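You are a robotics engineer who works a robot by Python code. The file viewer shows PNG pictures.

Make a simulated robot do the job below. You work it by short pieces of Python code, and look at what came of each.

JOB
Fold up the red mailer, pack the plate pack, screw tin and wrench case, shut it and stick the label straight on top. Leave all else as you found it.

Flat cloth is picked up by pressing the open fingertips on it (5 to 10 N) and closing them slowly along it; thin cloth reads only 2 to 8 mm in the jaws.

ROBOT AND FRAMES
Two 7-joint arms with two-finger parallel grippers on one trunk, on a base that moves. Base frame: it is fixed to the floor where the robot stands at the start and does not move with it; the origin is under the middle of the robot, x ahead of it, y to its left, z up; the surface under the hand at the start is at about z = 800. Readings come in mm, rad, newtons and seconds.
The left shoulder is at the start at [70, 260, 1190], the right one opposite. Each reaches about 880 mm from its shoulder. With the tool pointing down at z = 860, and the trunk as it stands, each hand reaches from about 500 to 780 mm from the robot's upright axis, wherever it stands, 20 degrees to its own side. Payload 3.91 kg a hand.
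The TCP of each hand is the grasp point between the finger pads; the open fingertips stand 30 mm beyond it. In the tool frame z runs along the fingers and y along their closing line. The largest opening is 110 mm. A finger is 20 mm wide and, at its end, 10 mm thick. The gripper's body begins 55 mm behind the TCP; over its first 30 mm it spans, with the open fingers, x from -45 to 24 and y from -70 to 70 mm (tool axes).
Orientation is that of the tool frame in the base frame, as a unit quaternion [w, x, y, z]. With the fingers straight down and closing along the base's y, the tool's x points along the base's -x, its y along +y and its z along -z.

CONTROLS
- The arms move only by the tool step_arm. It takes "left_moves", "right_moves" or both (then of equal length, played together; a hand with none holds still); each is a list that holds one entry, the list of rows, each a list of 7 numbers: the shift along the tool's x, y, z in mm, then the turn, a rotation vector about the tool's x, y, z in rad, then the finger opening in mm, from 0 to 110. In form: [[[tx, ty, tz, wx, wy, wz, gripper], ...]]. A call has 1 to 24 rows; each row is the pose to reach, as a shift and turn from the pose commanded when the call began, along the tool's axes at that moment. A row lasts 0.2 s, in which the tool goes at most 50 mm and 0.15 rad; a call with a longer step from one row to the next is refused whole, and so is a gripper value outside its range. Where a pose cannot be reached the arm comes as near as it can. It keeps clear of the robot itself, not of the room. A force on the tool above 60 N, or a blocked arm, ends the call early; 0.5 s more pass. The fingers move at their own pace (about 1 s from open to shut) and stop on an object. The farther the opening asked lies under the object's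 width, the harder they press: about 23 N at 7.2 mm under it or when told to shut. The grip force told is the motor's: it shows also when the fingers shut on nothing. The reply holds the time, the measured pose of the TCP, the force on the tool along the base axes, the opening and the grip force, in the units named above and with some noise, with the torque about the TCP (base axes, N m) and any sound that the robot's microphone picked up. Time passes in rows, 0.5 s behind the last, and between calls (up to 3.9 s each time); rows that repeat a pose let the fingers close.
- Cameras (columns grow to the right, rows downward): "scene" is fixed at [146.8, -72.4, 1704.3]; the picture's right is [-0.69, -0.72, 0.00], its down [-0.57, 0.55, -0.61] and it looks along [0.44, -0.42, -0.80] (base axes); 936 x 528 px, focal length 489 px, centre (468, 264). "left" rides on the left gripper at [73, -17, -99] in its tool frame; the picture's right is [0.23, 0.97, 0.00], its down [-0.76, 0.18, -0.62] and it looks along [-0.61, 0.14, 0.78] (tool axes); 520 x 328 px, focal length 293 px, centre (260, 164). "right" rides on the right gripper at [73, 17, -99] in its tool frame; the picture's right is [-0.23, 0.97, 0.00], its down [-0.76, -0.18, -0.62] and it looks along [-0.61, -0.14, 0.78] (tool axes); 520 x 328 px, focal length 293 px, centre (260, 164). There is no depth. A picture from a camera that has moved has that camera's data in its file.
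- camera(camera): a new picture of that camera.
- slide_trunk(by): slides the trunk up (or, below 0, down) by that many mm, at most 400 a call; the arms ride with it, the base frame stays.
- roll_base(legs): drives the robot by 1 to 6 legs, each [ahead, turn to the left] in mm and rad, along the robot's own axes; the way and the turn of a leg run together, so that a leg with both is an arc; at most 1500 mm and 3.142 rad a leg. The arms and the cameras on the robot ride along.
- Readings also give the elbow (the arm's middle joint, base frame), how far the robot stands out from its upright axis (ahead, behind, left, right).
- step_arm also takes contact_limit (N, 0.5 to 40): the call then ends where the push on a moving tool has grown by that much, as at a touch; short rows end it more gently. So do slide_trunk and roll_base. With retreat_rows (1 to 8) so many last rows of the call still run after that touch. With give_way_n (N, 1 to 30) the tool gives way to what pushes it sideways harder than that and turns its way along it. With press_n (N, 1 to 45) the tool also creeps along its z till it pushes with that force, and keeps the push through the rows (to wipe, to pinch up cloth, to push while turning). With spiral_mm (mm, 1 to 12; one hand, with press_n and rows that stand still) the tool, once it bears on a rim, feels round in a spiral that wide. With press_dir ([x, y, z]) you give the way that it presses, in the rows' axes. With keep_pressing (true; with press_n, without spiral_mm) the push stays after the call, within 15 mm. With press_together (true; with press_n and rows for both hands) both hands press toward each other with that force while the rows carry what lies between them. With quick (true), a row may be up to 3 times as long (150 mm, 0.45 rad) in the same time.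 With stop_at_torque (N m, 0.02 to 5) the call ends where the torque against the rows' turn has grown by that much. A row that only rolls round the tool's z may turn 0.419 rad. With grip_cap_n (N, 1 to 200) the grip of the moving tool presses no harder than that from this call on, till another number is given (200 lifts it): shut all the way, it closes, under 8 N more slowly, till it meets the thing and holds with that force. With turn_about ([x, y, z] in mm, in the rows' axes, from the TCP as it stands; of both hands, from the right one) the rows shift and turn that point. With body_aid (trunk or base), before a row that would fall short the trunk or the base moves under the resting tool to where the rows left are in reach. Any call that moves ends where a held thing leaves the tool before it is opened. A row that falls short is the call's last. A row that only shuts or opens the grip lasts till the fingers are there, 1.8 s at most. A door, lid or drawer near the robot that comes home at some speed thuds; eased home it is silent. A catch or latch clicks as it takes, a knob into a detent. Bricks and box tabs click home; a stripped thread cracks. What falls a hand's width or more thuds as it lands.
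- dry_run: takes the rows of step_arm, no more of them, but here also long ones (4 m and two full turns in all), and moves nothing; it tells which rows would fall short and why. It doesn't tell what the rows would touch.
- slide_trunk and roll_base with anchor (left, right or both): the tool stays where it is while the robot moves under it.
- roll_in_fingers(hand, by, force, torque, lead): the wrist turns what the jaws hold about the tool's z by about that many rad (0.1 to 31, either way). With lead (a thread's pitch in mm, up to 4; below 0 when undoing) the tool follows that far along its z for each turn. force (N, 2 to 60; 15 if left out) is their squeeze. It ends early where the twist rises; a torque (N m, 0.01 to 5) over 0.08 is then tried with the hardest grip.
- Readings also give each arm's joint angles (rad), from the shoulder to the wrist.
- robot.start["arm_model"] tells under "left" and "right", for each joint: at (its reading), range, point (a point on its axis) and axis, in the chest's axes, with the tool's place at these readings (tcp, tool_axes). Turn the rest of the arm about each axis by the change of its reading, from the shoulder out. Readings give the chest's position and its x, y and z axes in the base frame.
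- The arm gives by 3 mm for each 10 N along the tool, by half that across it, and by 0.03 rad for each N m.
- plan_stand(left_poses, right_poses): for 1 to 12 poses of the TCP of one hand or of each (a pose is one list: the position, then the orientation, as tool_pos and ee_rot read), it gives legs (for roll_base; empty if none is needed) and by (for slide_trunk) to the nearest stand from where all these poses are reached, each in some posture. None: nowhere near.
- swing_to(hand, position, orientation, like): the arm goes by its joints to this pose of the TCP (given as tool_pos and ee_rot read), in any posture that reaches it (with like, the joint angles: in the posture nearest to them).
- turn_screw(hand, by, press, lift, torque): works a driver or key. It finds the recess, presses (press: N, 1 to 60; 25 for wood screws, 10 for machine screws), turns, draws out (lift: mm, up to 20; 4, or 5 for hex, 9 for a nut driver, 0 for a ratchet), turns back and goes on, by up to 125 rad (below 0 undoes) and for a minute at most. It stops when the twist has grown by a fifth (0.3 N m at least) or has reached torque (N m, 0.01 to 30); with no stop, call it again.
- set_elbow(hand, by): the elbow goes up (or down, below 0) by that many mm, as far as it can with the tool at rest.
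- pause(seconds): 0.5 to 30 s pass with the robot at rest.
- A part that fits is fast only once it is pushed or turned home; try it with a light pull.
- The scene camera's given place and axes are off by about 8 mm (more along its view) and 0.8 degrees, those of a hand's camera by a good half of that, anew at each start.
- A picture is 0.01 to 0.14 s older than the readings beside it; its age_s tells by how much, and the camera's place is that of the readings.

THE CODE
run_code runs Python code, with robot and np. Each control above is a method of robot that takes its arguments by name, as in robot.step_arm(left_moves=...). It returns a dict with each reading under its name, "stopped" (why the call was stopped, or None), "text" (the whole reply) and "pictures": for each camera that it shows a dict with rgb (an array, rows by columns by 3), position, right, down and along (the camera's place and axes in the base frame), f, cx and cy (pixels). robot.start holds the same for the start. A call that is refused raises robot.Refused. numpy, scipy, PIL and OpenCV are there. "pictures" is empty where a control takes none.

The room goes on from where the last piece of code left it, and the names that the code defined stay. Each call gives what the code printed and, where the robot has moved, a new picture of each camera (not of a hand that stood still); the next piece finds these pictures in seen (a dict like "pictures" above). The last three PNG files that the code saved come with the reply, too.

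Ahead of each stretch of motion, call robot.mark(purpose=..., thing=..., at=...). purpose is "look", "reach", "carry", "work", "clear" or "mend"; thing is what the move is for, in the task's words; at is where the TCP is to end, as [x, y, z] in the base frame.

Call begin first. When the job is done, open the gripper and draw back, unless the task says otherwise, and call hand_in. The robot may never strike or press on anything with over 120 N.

Request:
begin()

```text
The code runs in /workdir/runs/start0.
t: 0.0
left_tool_pos: [379.0, -75.9, 1028.4]
left_ee_rot: [0.0, 0.0, 1.0, 0.001]
left_force: [0.4, -0.5, -0.1]
left_ft_torque: [0.0, -0.02, 0.03]
left_finger_gap: 110.0
left_grasp_force: 0.0
left_joint angles: [1.897, -0.183, -1.553, 1.782, -1.459, 0.304, -2.726]
left_elbow: [416.3, 160.0, 1306.9]
right_tool_pos: [376.3, -510.3, 1038.2]
right_ee_rot: [0.0, 0.0, 1.0, 0.001]
right_force: [-0.7, -0.3, 0.1]
right_ft_torque: [0.03, -0.01, -0.01]
right_finger_gap: 109.9
right_grasp_force: 0.1
right_joint angles: [-0.284, 2.117, 0.164, 2.086, -1.162, 0.374, 2.288]
right_elbow: [158.2, -580.9, 1374.2]
trunk travel left (down, up): [-700.0, 240.0]
robot x, y, heading: [1.3, 1.1, 0.003]
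stands out: [494.0, 284.0, 326.0, 664.0]
chest position: [-0.5, -0.4, 1188.8]
chest axes: [[1.0, 0.0, -0.0001], [0.0, 1.0, 0.0003], [0.0001, -0.0003, 1.0]]
at 0 s; pictures: scene, right, left
```

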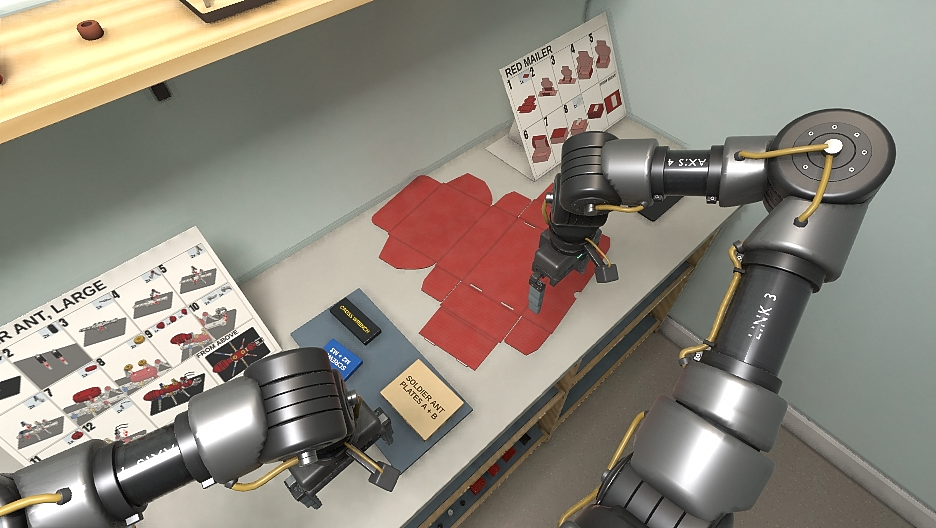

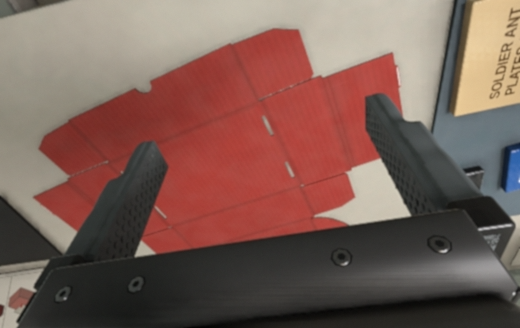

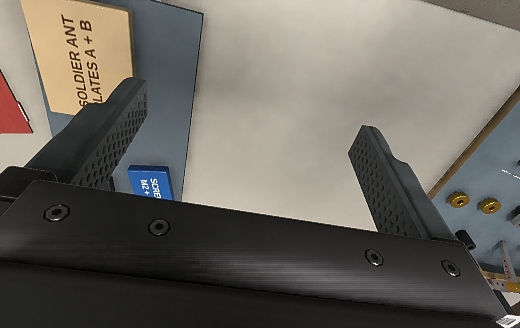

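```python
import numpy as np, cv2, json
from PIL import Image
print(robot.start.keys())
P=robot.start['pictures']
for k,v in P.items():
    print(k,{a:(b if a!='rgb' else b.shape) for a,b in v.items()})
print(robot.start['arm_model'])
def crop(pic,x0,y0,x1,y1,s,name):
    im=Image.fromarray(pic['rgb'] if isinstance(pic,dict) else pic).crop((x0,y0,x1,y1)).resize((int((x1-x0)*s),int((y1-y0)*s)),Image.LANCZOS)
    im.save(name)
crop(P['scene'],480,0,640,190,6,'a.png')
crop(P['scene'],350,150,680,390,4,'b.png')
crop(P['right'],0,0,520,328,2.5,'c.png')
```

```text
dict_keys(['stopped', 'text', 't', 'left_tool_pos', 'left_ee_rot', 'left_force', 'left_ft_torque', 'left_finger_gap', 'left_grasp_force', 'left_joint angles', 'left_elbow', 'right_tool_pos', 'right_ee_rot', 'right_force', 'right_ft_torque', 'right_finger_gap', 'right_grasp_force', 'right_joint angles', 'right_elbow', 'trunk travel left (down, up)', 'robot x, y, heading', 'stands out', 'chest position', 'chest axes', 'pictures', 'arm_model'])
scene {'position': array([ 146.8,  -72.4, 1704.3]), 'right': array([-0.6948, -0.7192,  0.    ]), 'down': array([-0.5721,  0.5527, -0.606 ]), 'along': array([ 0.4358, -0.421 , -0.7955]), 'f': 488.9, 'cx': 468.0, 'cy': 264.0, 'age_s': 0.095, 'rgb': (528, 936, 3)}
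right {'position': array([ 302.4, -492.8, 1136.4]), 'right': array([0.2273, 0.9739, 0.0013]), 'down': array([ 0.7606, -0.1783,  0.6242]), 'along': array([ 0.6082, -0.1409, -0.7812]), 'f': 293.4, 'cx': 260.0, 'cy': 164.0, 'age_s': 0.019, 'rgb': (328, 520, 3)}
left {'position': array([ 305.9,  -93.2, 1126.6]), 'right': array([-2.286e-01,  9.735e-01, -3.000e-04]), 'down': array([0.761 , 0.179 , 0.6236]), 'along': array([ 0.6071,  0.1423, -0.7817]), 'f': 293.4, 'cx': 260.0, 'cy': 164.0, 'age_s': 0.048, 'rgb': (328, 520, 3)}
{'left': {'at': [1.89647, -0.18274, -1.55352, 1.78268, -1.4584, 0.30334, -2.72673], 'range': [[-1.15192, 2.96706], [-0.40143, 2.56563], [-2.56563, 2.56563], [0.03491, 2.51327], [-1.46608, 1.46608], [-2.00713, 2.00713], [-3.00197, 3.00197]], 'point': [[69.8, 188.1, 0.0], [69.8, 260.5, 0.0], [175.6, 239.9, 35.7], [416.8, 161.2, 117.8], [358.1, -64.9, 102.3], [379.3, -74.2, 28.3], [379.3, -74.2, -26.7]], 'axis': [[0.0, -1.0, 0.0003], [-0.3201, 0.0003, 0.9474], [-0.9316, 0.1817, -0.3148], [0.317, -0.0173, -0.9483], [-0.8734, 0.3845, -0.299], [0.403, 0.9152, -0.0002], [-0.0002, 0.0003, 1.0]], 'slides': [False, False, False, False, False, False, False], 'tcp': [379.4, -74.3, -161.7], 'tool_axes': [[-1.0, 0.0, -0.0002], [0.0, 1.0, -0.0003], [0.0002, -0.0003, -1.0]]}, 'right': {'at': [-0.28414, 2.11743, 0.16424, 2.08497, -1.16291, 0.3728, 2.28813], 'range': [[-1.15192, 2.96706], [-0.40143, 2.56563], [-2.56563, 2.56563], [0.03491, 2.51327], [-1.46608, 1.46608], [-2.00713, 2.00713], [-3.00197, 3.00197]], 'point': [[69.8, -187.5, 0.1], [69.8, -259.8, 0.2], [86.4, -356.8, 56.8], [155.5, -580.4, 184.6], [357.1, -487.5, 110.2], [375.7, -508.8, 38.0], [375.7, -508.8, -17.0]], 'axis': [[0.0, -1.0, 0.0003], [-0.9599, 0.0001, 0.2802], [0.1456, -0.8542, 0.4992], [0.0792, 0.513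, 0.8547], [0.6119, -0.7019, 0.3646], [0.7539, 0.657, -0.0002], [0.0002, -0.0005, -1.0]], 'slides': [False, False, False, False, False, False, False], 'tcp': [375.7, -508.9, -152.0], 'tool_axes': [[-1.0, 0.0004, -0.0002], [0.0004, 1.0, -0.0005], [0.0002, -0.0005, -1.0]]}}
at 0 s; pictures: a.png, b.png, c.png
```

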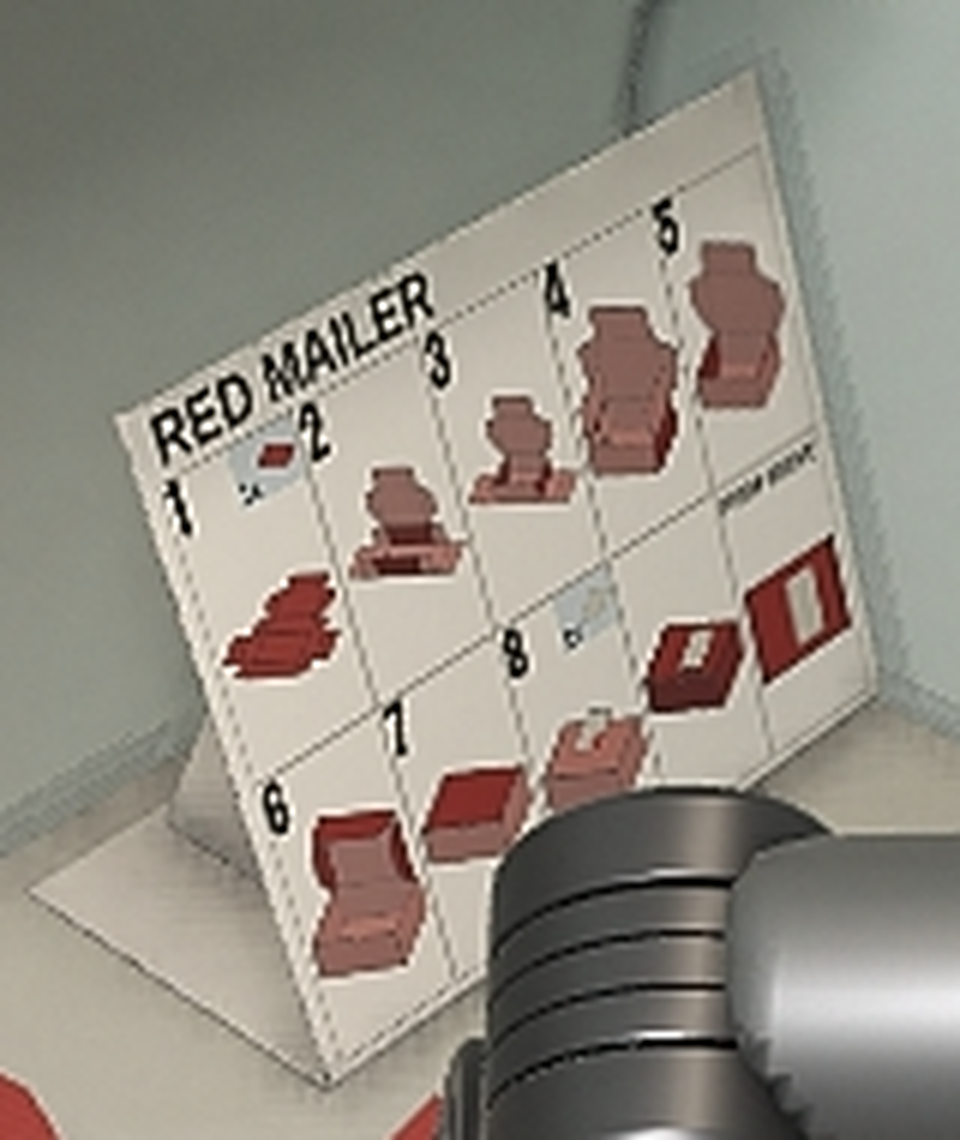

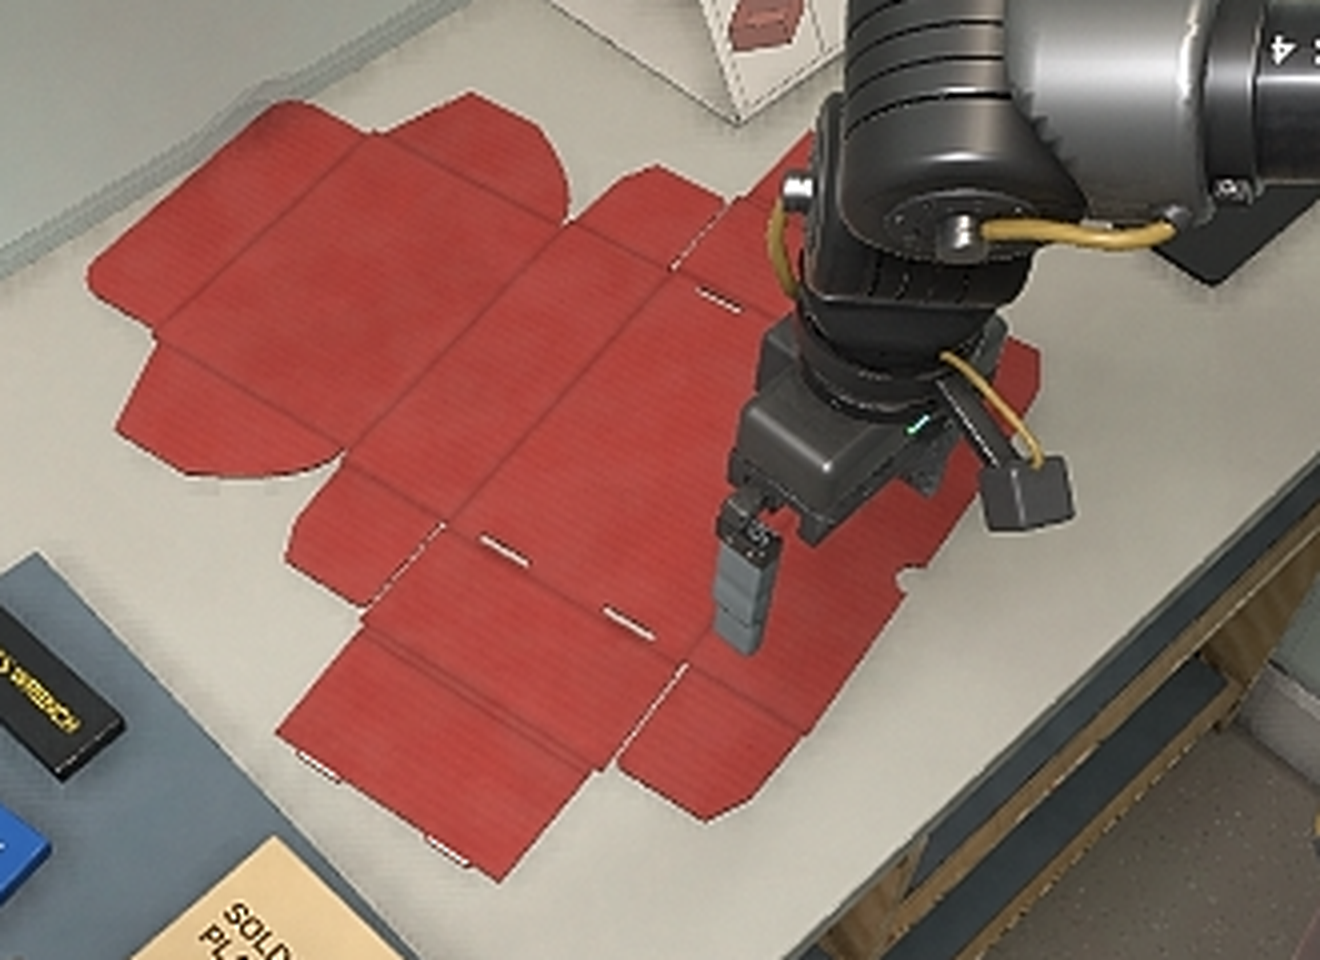

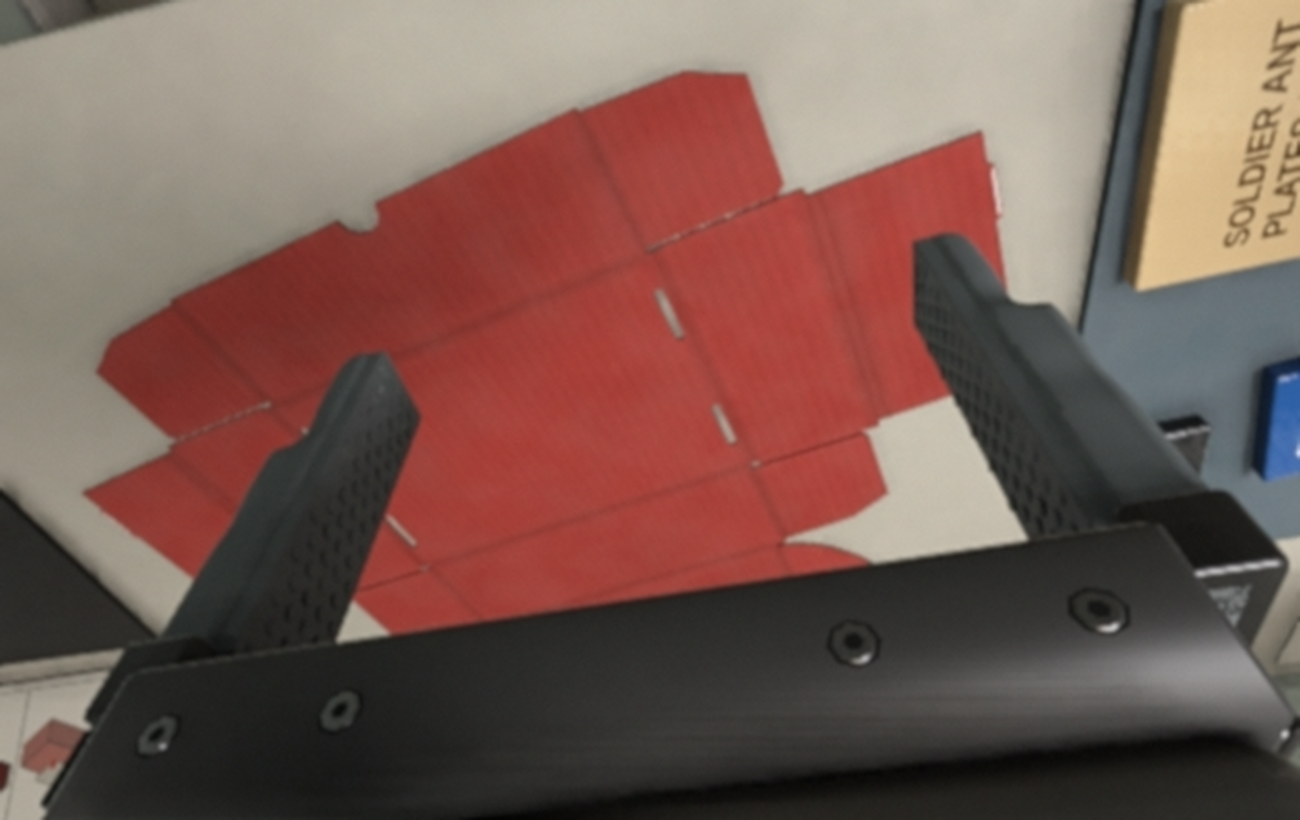

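```python
def proj(pic,X):
    X=np.asarray(X,float); d=X-pic['position']
    z=d@pic['along']
    return np.stack([pic['cx']+pic['f']*(d@pic['right'])/z, pic['cy']+pic['f']*(d@pic['down'])/z],-1)
def ray(pic,u,v):
    return pic['along']+pic['right']*(u-pic['cx'])/pic['f']+pic['down']*(v-pic['cy'])/pic['f']
def onz(pic,u,v,z=800):
    d=ray(pic,u,v); return pic['position']+d*(z-pic['position'][2])/d[2]
def ortho(pic,xr,yr,z=800,s=1.5,name=None,grid=50):
    # image up = +x, left = +y
    H=int((xr[1]-xr[0])*s); W=int((yr[1]-yr[0])*s)
    xs=xr[1]-(np.arange(H)+.5)/s; ys=yr[1]-(np.arange(W)+.5)/s
    X=np.stack(list(np.meshgrid(xs,ys,indexing='ij'))+[np.full((H,W),z)],-1)
    uv=proj(pic,X).astype(np.float32)-0.5
    im=cv2.remap(pic['rgb'],uv[...,0],uv[...,1],cv2.INTER_CUBIC)
    im=np.ascontiguousarray(im)
    if grid:
        ov=im.copy()
        for x in range(int(np.ceil(xr[0]/grid))*grid,int(xr[1])+1,grid):
            r=int((xr[1]-x)*s); cv2.line(ov,(0,r),(W,r),(0,255,255),1)
        for y in range(int(np.ceil(yr[0]/grid))*grid,int(yr[1])+1,grid):
            c=int((yr[1]-y)*s); cv2.line(ov,(c,0),(c,H),(0,255,255),1)
        im=cv2.addWeighted(ov,.3,im,.7,0)
        for x in range(int(np.ceil(xr[0]/grid))*grid,int(xr[1])+1,grid):
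            r=int((xr[1]-x)*s); cv2.putText(im,str(x),(2,r-2),0,.4,(255,255,0),1)
        for y in range(int(np.ceil(yr[0]/grid))*grid,int(yr[1])+1,grid):
            c=int((yr[1]-y)*s); cv2.putText(im,str(y),(c+2,12),0,.4,(255,255,0),1)
    if name: Image.fromarray(im).save(name)
    return im
ortho(P['scene'],(200,900),(-1200,100),s=1.1,name='a.png')
ortho(P['right'],(200,900),(-1000,-100),s=1.5,name='b.png')
ortho(P['left'],(200,900),(-500,400),s=1.5,name='c.png');
```

```text
at 0 s; pictures: a.png, b.png, c.png
```

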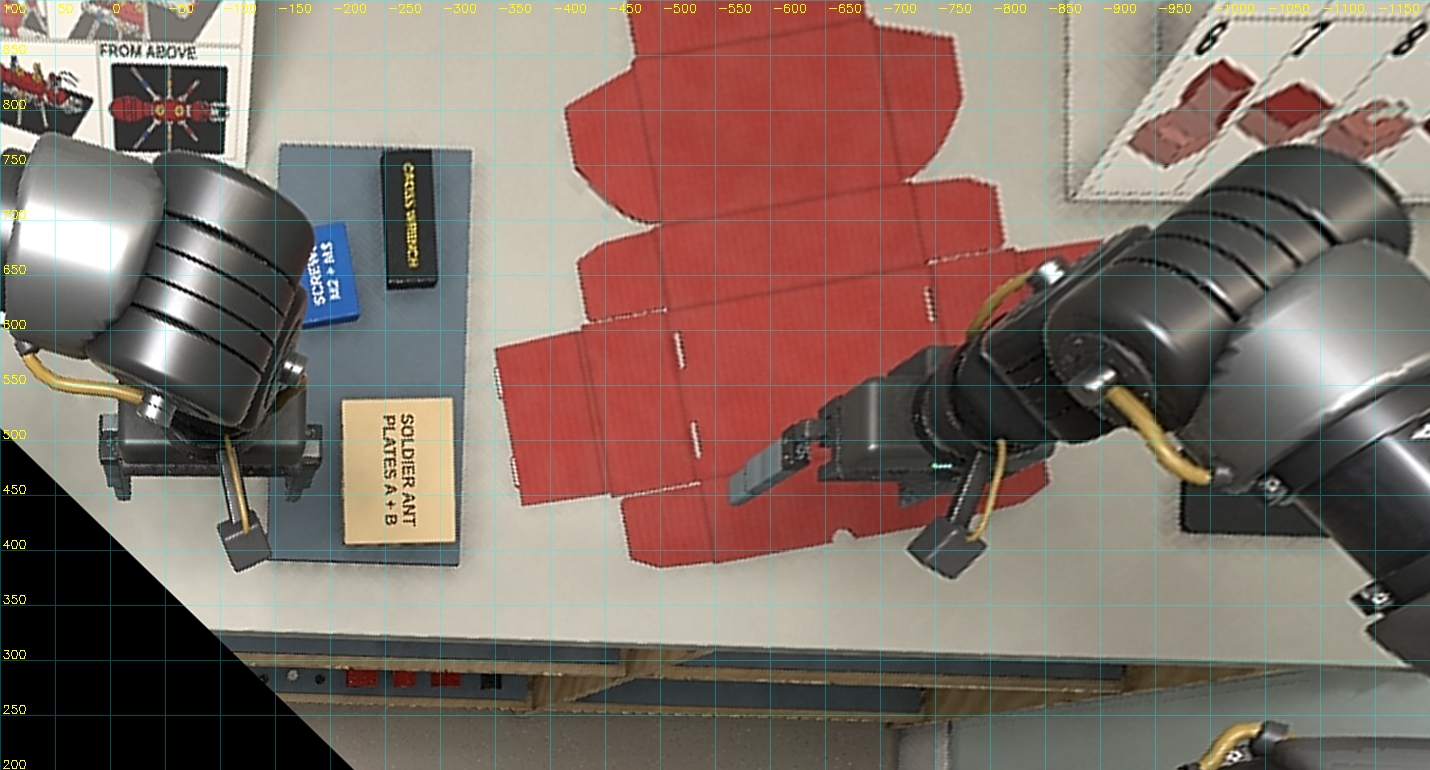

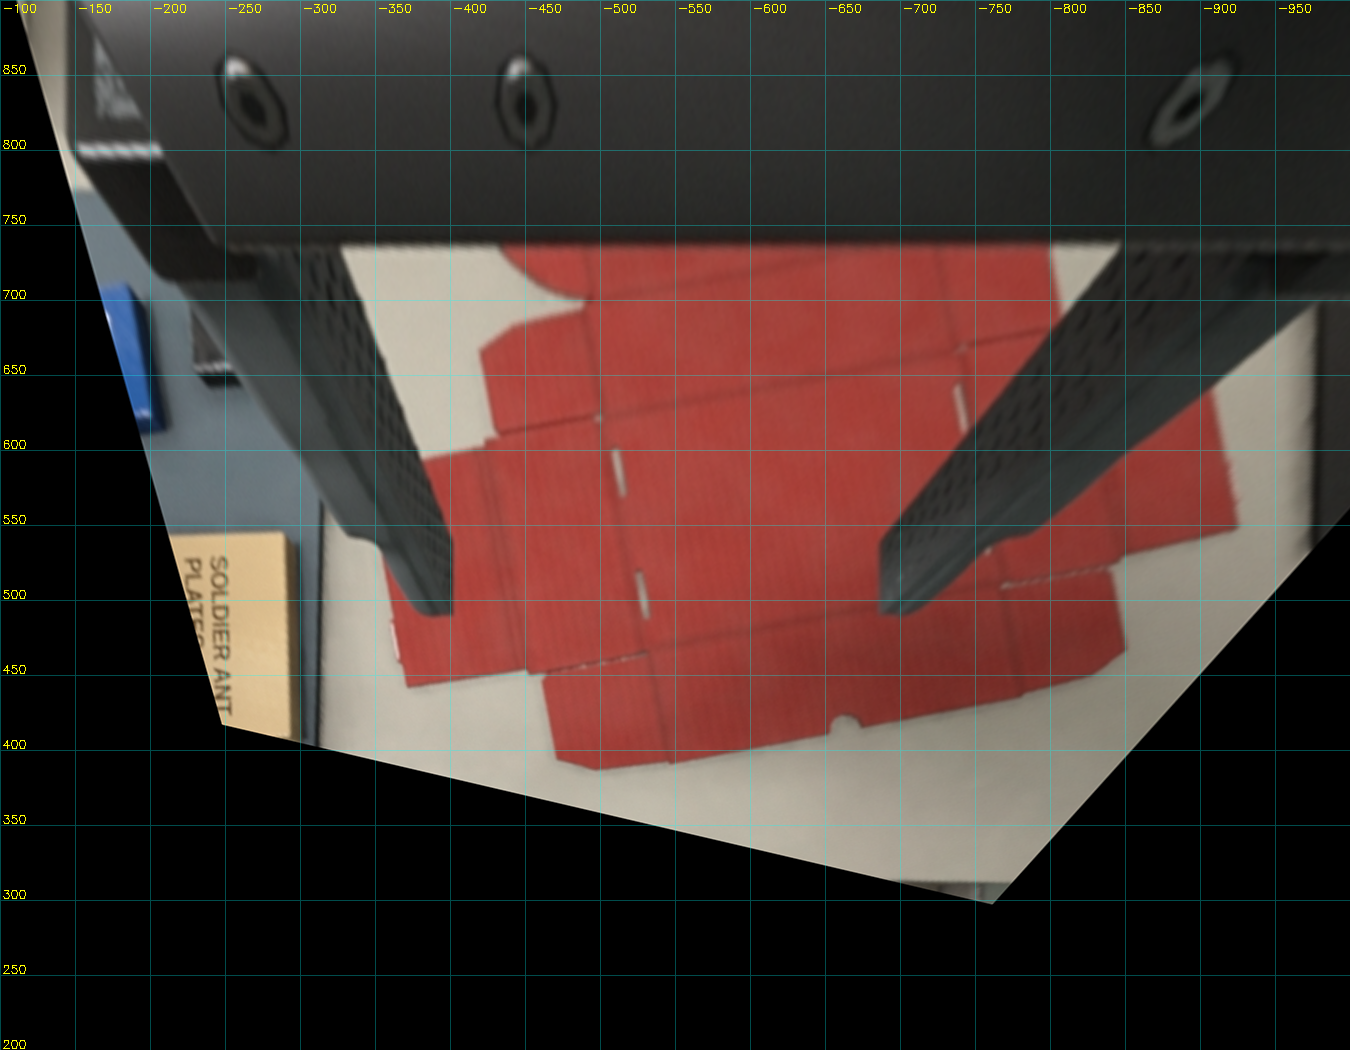

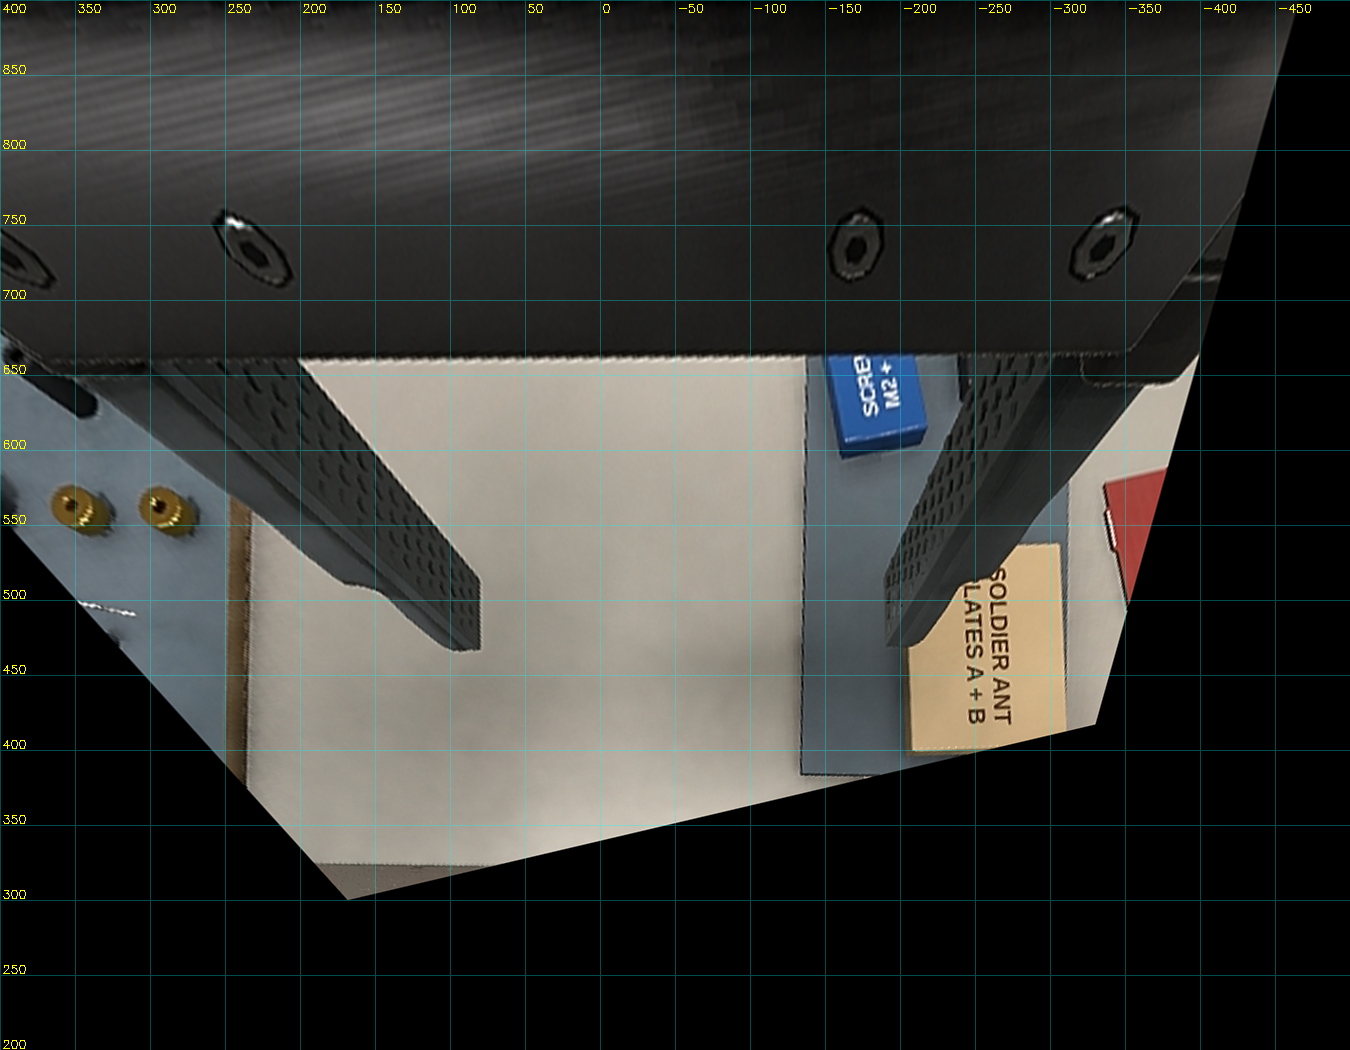

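```python
def avg(cam,n=6):
    ps=[robot.camera(camera=cam)['pictures'][cam] for i in range(n)]
    p=dict(ps[-1]); p['rgb']=np.mean([q['rgb'] for q in ps],0).round().astype(np.uint8); return p
S0=avg('scene'); R0=avg('right'); L0=avg('left')
print(S0['position'],R0['position'])
ortho(S0,(250,1100),(-1450,-100),s=1.05,name='a.png')
crop(S0,360,160,520,290,8,'b.png')
crop(S0,410,250,570,380,8,'c.png')
for uv in [(662,338),(800,440),(936,530)]: print('floor',onz(S0,*uv,z=0))
for uv in [(240,283),(380,205),(500,133),(635,115),(700,160),(745,205),(400,528)]: print('table',onz(S0,*uv,z=800))
```

```text
[ 146.8  -72.4 1704.3] [ 302.4 -492.8 1136.4]
floor [  287.99605579 -1268.62060148     0.        ]
floor [ -260.03911012 -1266.86448568     0.        ]
floor [ -671.96640776 -1297.36085687     0.        ]
table [ 961.15906875 -143.19318924  800.        ]
table [ 935.34502071 -520.87208622  800.        ]
table [ 923.25614226 -952.48392456  800.        ]
table [  698.76243279 -1308.77168197   800.        ]
table [  455.82365588 -1266.01896651   800.        ]
table [  285.98375414 -1193.03763446   800.        ]
table [326.82610268 -90.53611753 800.        ]
at 0 s; pictures: a.png, b.png, c.png
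```

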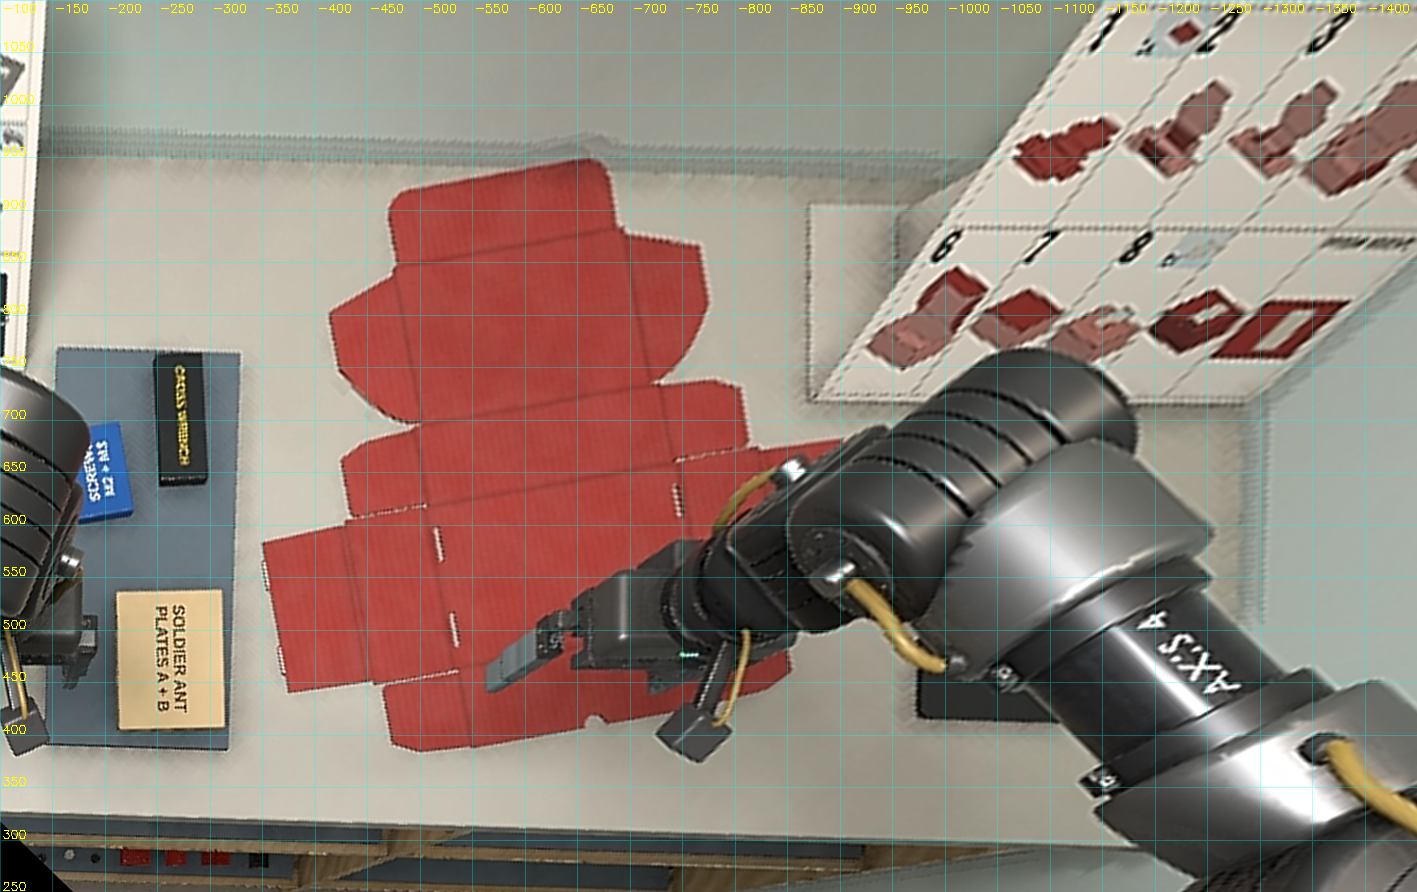

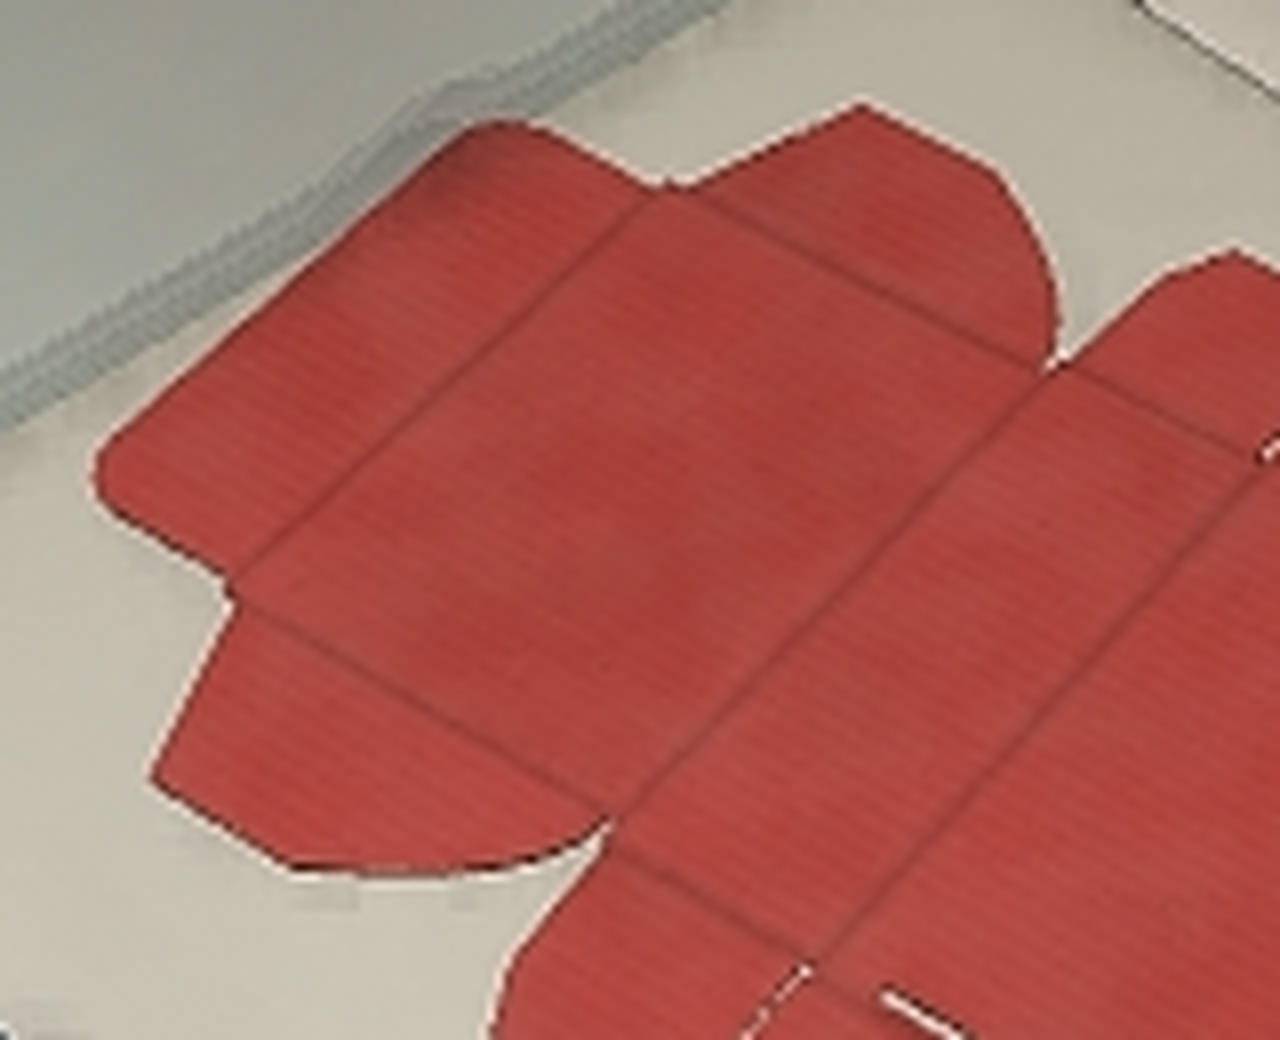

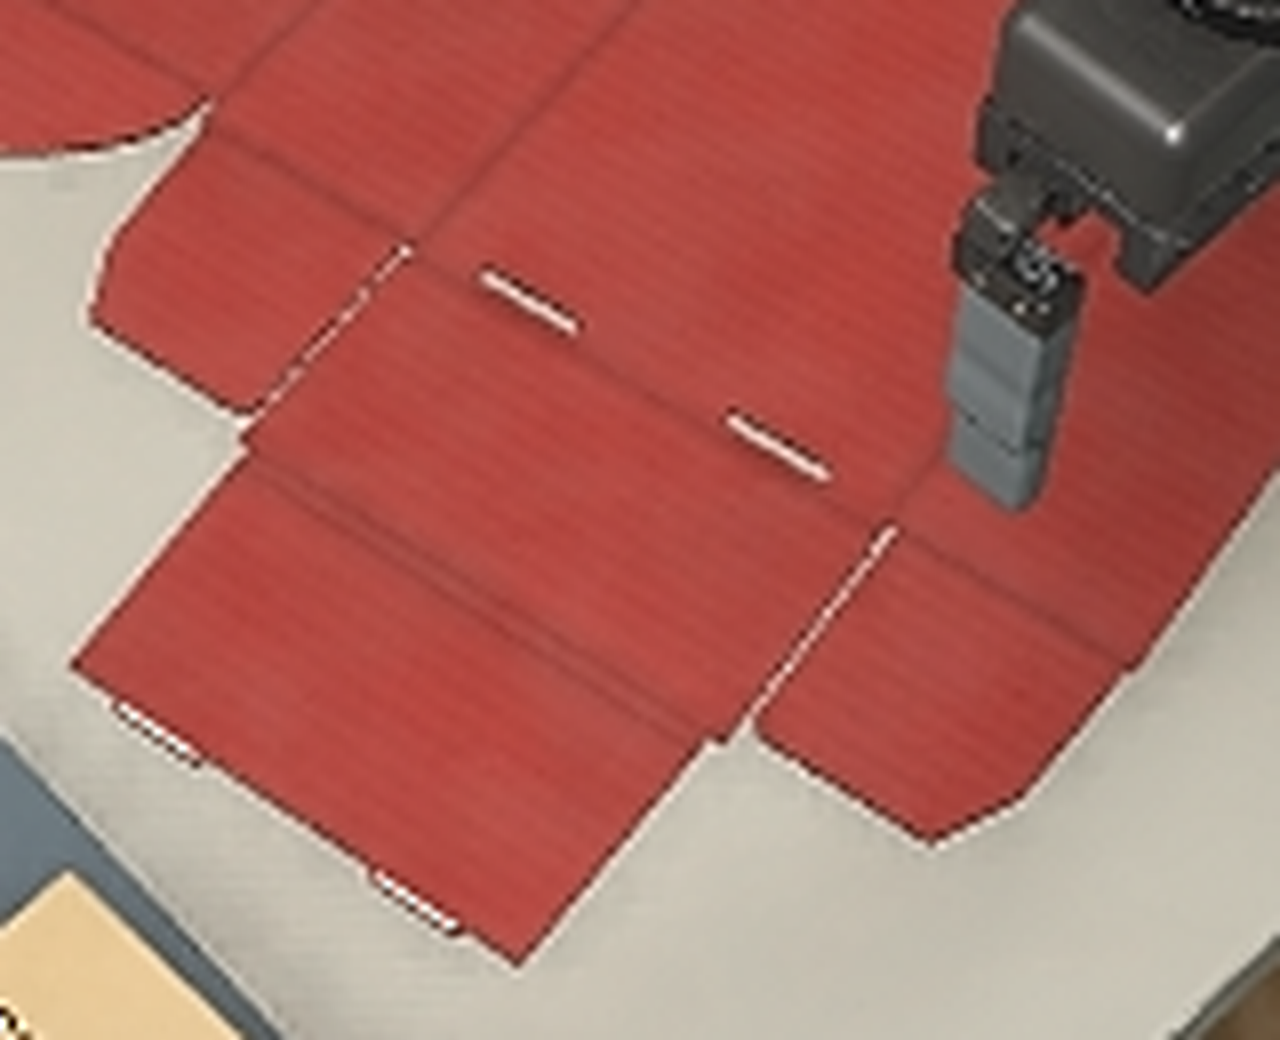

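```python
crop(R0,220,15,420,175,6.5,'a.png')
crop(R0,20,90,220,260,6.5,'b.png')
crop(R0,240,130,420,250,7,'c.png')
```

```text
at 0 s; pictures: a.png, b.png, c.png
```

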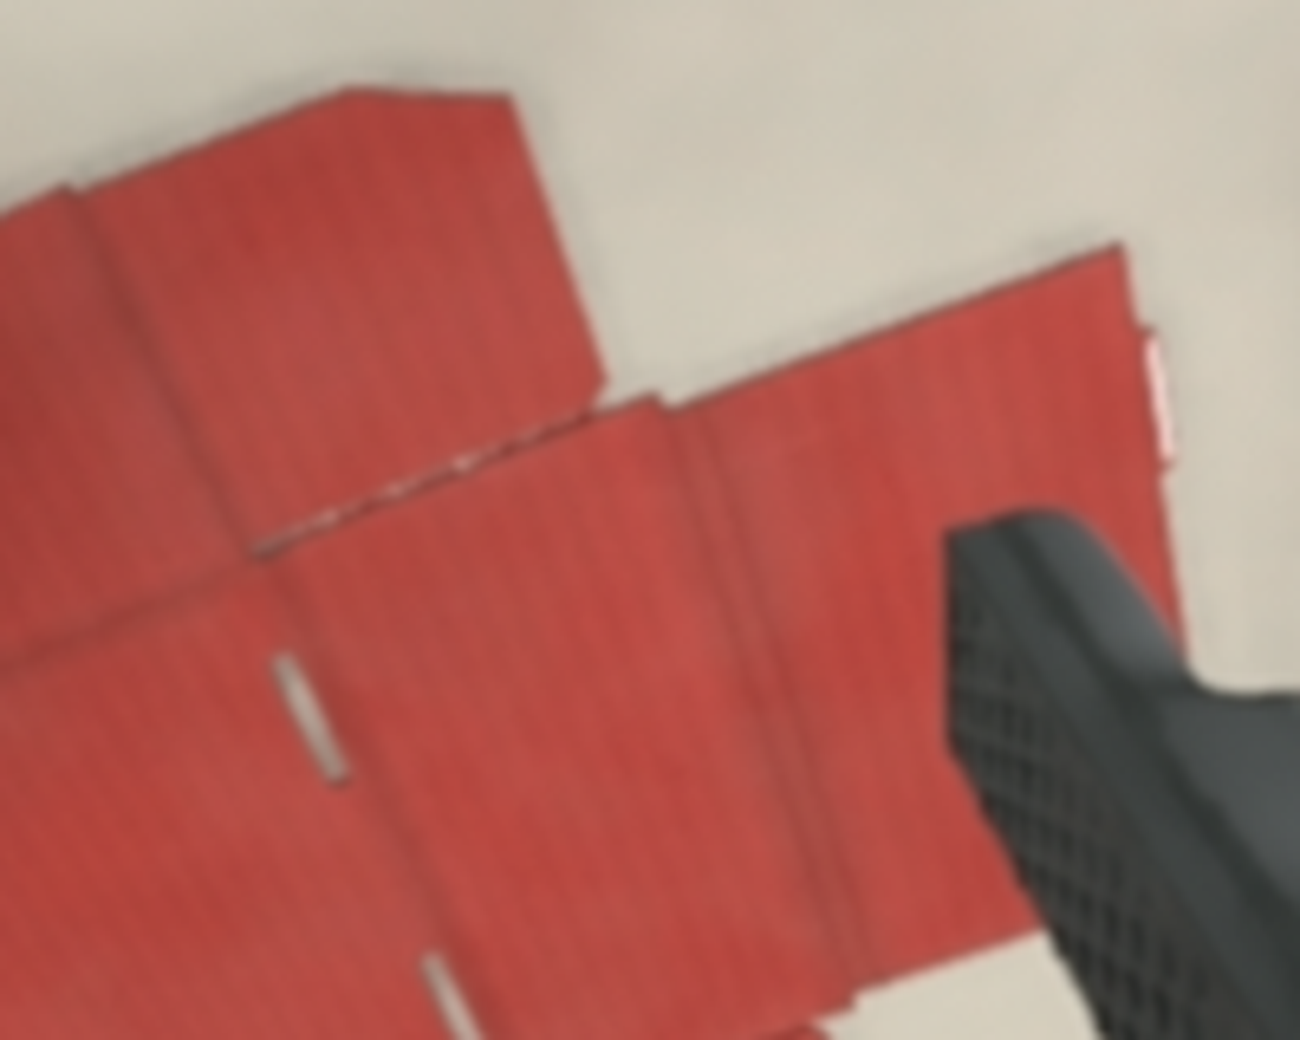

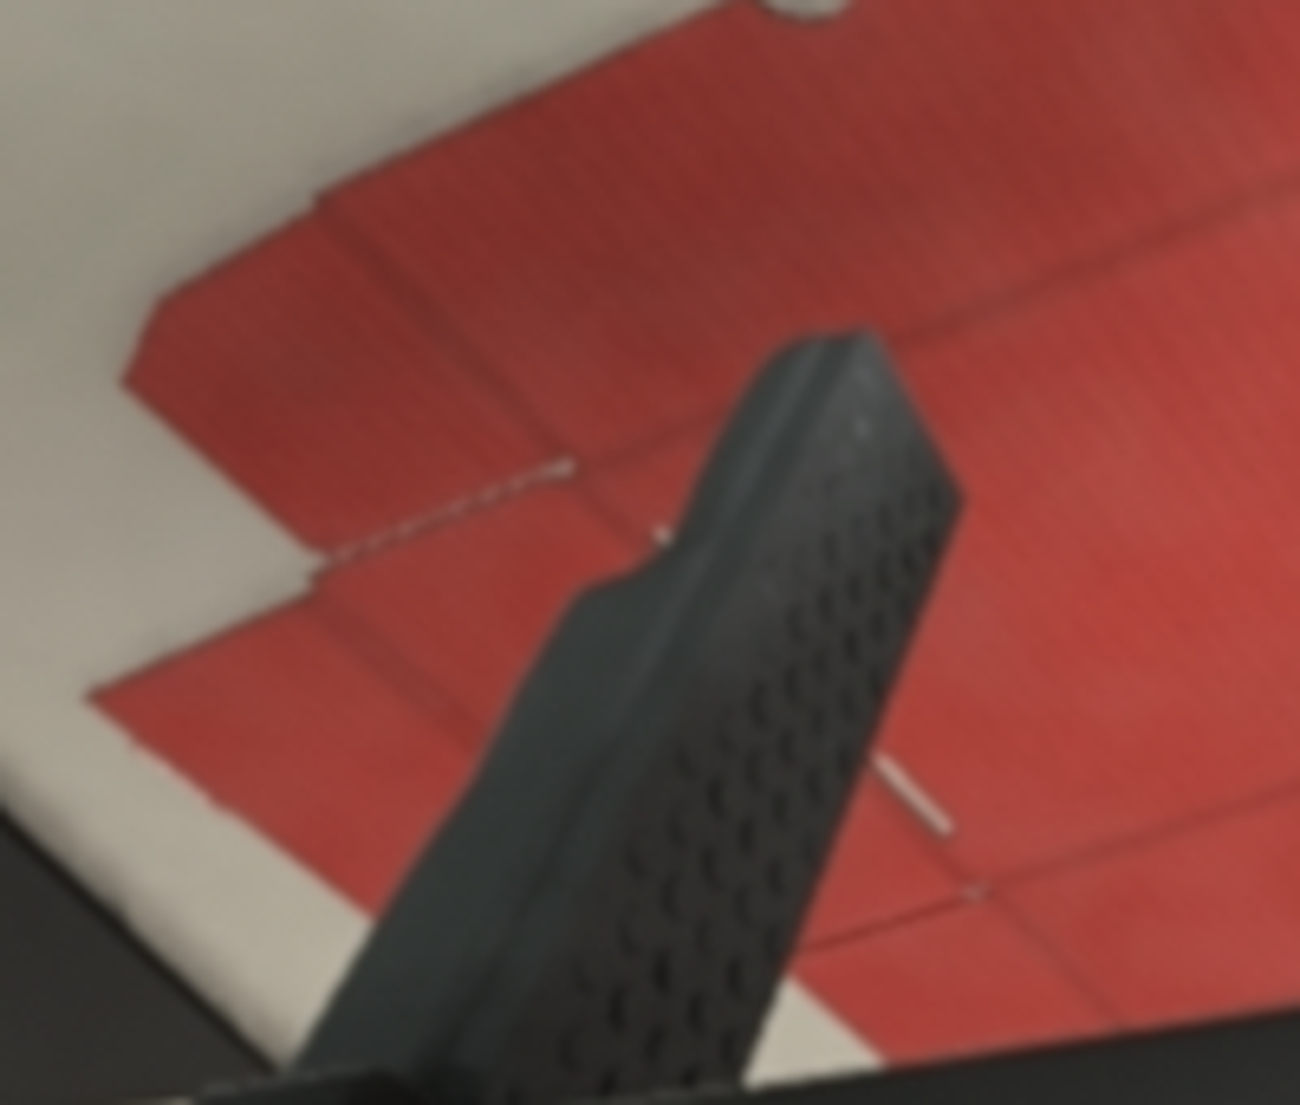

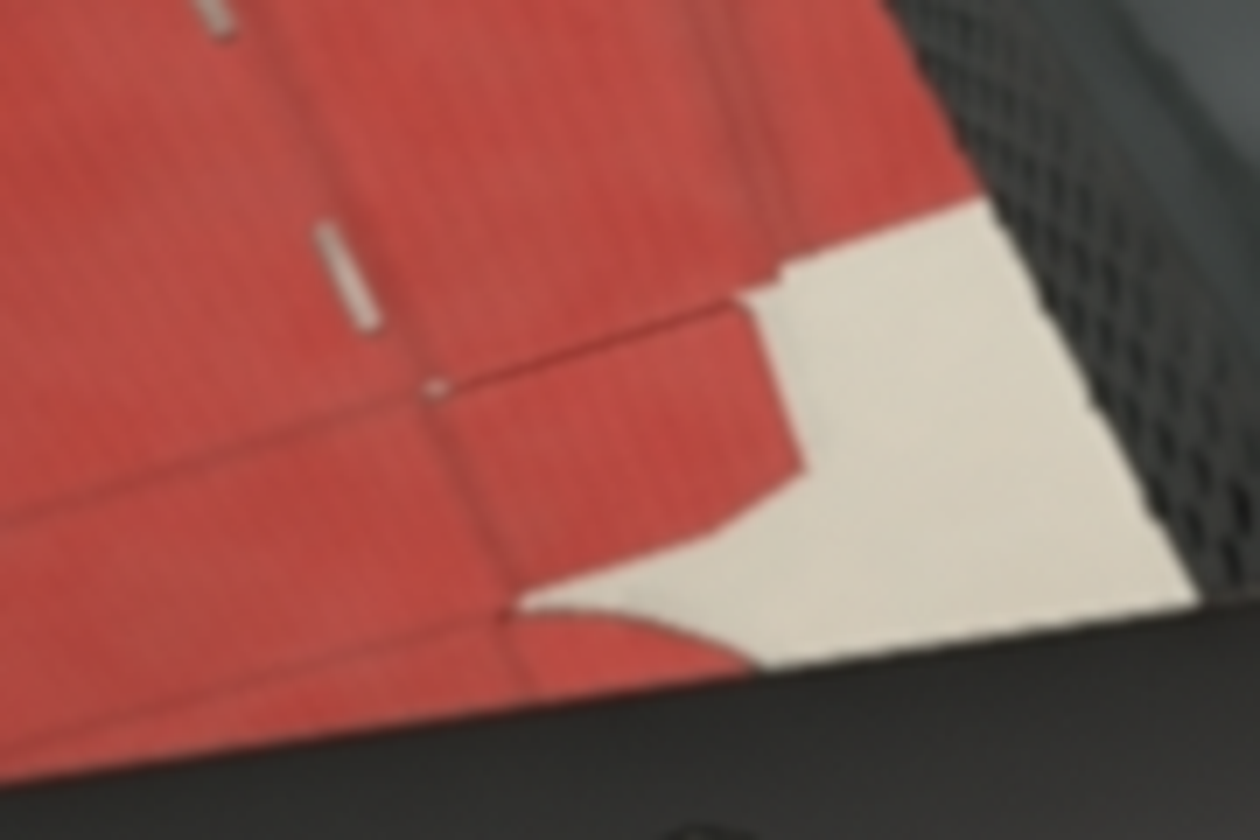

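```python
def tri(obs):
    A=np.zeros((3,3)); b=np.zeros(3)
    for pic,uv in obs:
        d=ray(pic,*uv); d=d/np.linalg.norm(d); M=np.eye(3)-np.outer(d,d); A+=M; b+=M@pic['position']
    X=np.linalg.solve(A,b)
    return X,[np.round(proj(p,X)-uv,1) for p,uv in obs]
sc=lambda u,v:(410+u/8,250+v/8); sb=lambda u,v:(360+u/8,160+v/8)
ra=lambda u,v:(220+u/6.5,15+v/6.5); rb=lambda u,v:(20+u/6.5,90+v/6.5); rc=lambda u,v:(240+u/7,130+v/7)
pts={
'baseBL':(sc(409,249),rc(434,388)),
'baseFL':(sc(892,527),ra(257,552)),
'slotF_f':(sc(830,478),ra(282,654)),
'slotF_b':(sc(728,417),ra(339,783)),
'slotB_f':(sc(578,330),rc(323,224)),
'slotB_b':(sc(482,274),rc(371,333)),
'frontTL':(sc(1135,670),ra(66,184)),
'earFL1':(sc(932,844),ra(512,94)),
'earFL2':(sc(1025,797),ra(352,86)),
'earFL3':(sc(755,732),ra(608,382)),
'sideF':(sc(725,744),ra(655,393)),
'sideB':(sc(239,438),rc(781,284)),
'innerF':(sc(518,968),ra(1121,241)),
'backTL':(sc(210,112),rc(515,603)),
'earBL1':(sc(87,318),rc(806,470)),
'earBL2':(sc(108,252),rc(715,532)),
'baseBR':(sb(1265,458),rb(975,892)),
}
for k,(a,b) in pts.items():
    X,e=tri([(S0,a),(R0,b)]); print(k,X.round(1),e,onz(S0,*a).round(1)[:2],onz(R0,*b).round(1)[:2])
for k,b in dict(baseFR=rb(570,466),frontTR=rb(316,197),earFR1=rb(121,381),earFR2=rb(160,298),sideRF=rb(309,578),innerRF=rb(84,696)).items(): print(k,onz(R0,*b).round(1))
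```

```text
baseBL [ 611.2 -499.7  811.3] [array([0. , 0.4]), array([-0.2,  0.6])] [ 618.  -505.9] [ 620.9 -499.4]
baseFL [ 456.7 -528.9  814.9] [array([-0.1, -0.2]), array([ 0. , -0.4])] [ 461.3 -536.3] [ 464.4 -530.7]
slotF_f [ 479.1 -529.2  813.4] [array([-0.1, -0.2]), array([ 0.1, -0.5])] [ 483.4 -535.7] [ 487.1 -530.9]
slotF_b [ 512.2 -524.8  810.8] [array([-0. , -0.2]), array([ 0.1, -0.3])] [ 516.2 -530. ] [ 519.6 -526.1]
slotB_f [ 559.4 -514.6  812.5] [array([-0.,  0.]), array([0., 0.])] [ 565.2 -520.8] [ 569.4 -515.5]
slotB_b [ 592.5 -509.9  810.1] [array([-0., -0.]), array([ 0., -0.])] [ 597.4 -514.8] [ 601.6 -510.5]
frontTL [ 386.9 -545.4  808.6] [array([-0.5, -0.5]), array([-0.4, -1.3])] [ 387.7 -549.7] [ 390.6 -546.8]
earFL1 [ 390.7 -471.3  806.3] [array([-0.4, -0.4]), array([-0.2, -1.2])] [ 391.1 -474. ] [ 393.6 -470.9]
earFL2 [ 382.3 -496.3  810.2] [array([-0.5, -0.5]), array([-0.3, -1.5])] [ 383.4 -501. ] [ 386.4 -496.4]
earFL3 [ 442.5 -461.7  807.5] [array([-0.1, -0.2]), array([ 0. , -0.4])] [ 444.4 -464.8] [ 446.2 -461.1]
sideF [ 445.8 -453.8  807.6] [array([-0.2, -0.4]), array([ 0. , -0.8])] [ 447.4 -456.7] [ 450.2 -453. ]
sideB [ 599.4 -425.1  809.5] [array([0. , 0.1]), array([-0. ,  0.2])] [ 604.4 -428.9] [ 607.8 -423. ]
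innerF [ 439.2 -373.1  804.1] [array([-0.1, -0.1]), array([ 0. , -0.4])] [ 440.1 -374.4] [ 441.3 -371.7]
backTL [ 685.4 -491.2  811.1] [array([-0.1,  0.7]), array([-0.4,  0.9])] [ 693.5 -497.9] [ 696.5 -490.2]
earBL1 [ 658.3 -421.4  807.8] [array([0. , 0.3]), array([-0.1,  0.4])] [ 663.4 -424.9] [ 666.1 -419.5]
earBL2 [ 673.1 -441.8  807.1] [array([-0. , -0.4]), array([ 0.2, -0.5])] [ 676.4 -443.9] [ 682.2 -441.1]
baseBR [ 652.1 -731.6  814.8] [array([-0.2,  0.4]), array([-0.5,  0.4])] [ 660.9 -743.8] [ 667.6 -741.3]
baseFR [ 509.4 -768.6  800. ]
frontTR [ 435.7 -781.   800. ]
earFR1 [ 466.2 -850.5  800. ]
earFR2 [ 449.6 -827.9  800. ]
sideRF [ 525.6 -846.5  800. ]
innerRF [ 547.2 -925.1  800. ]
at 0 s; pictures: none, as the robot has not moved
```

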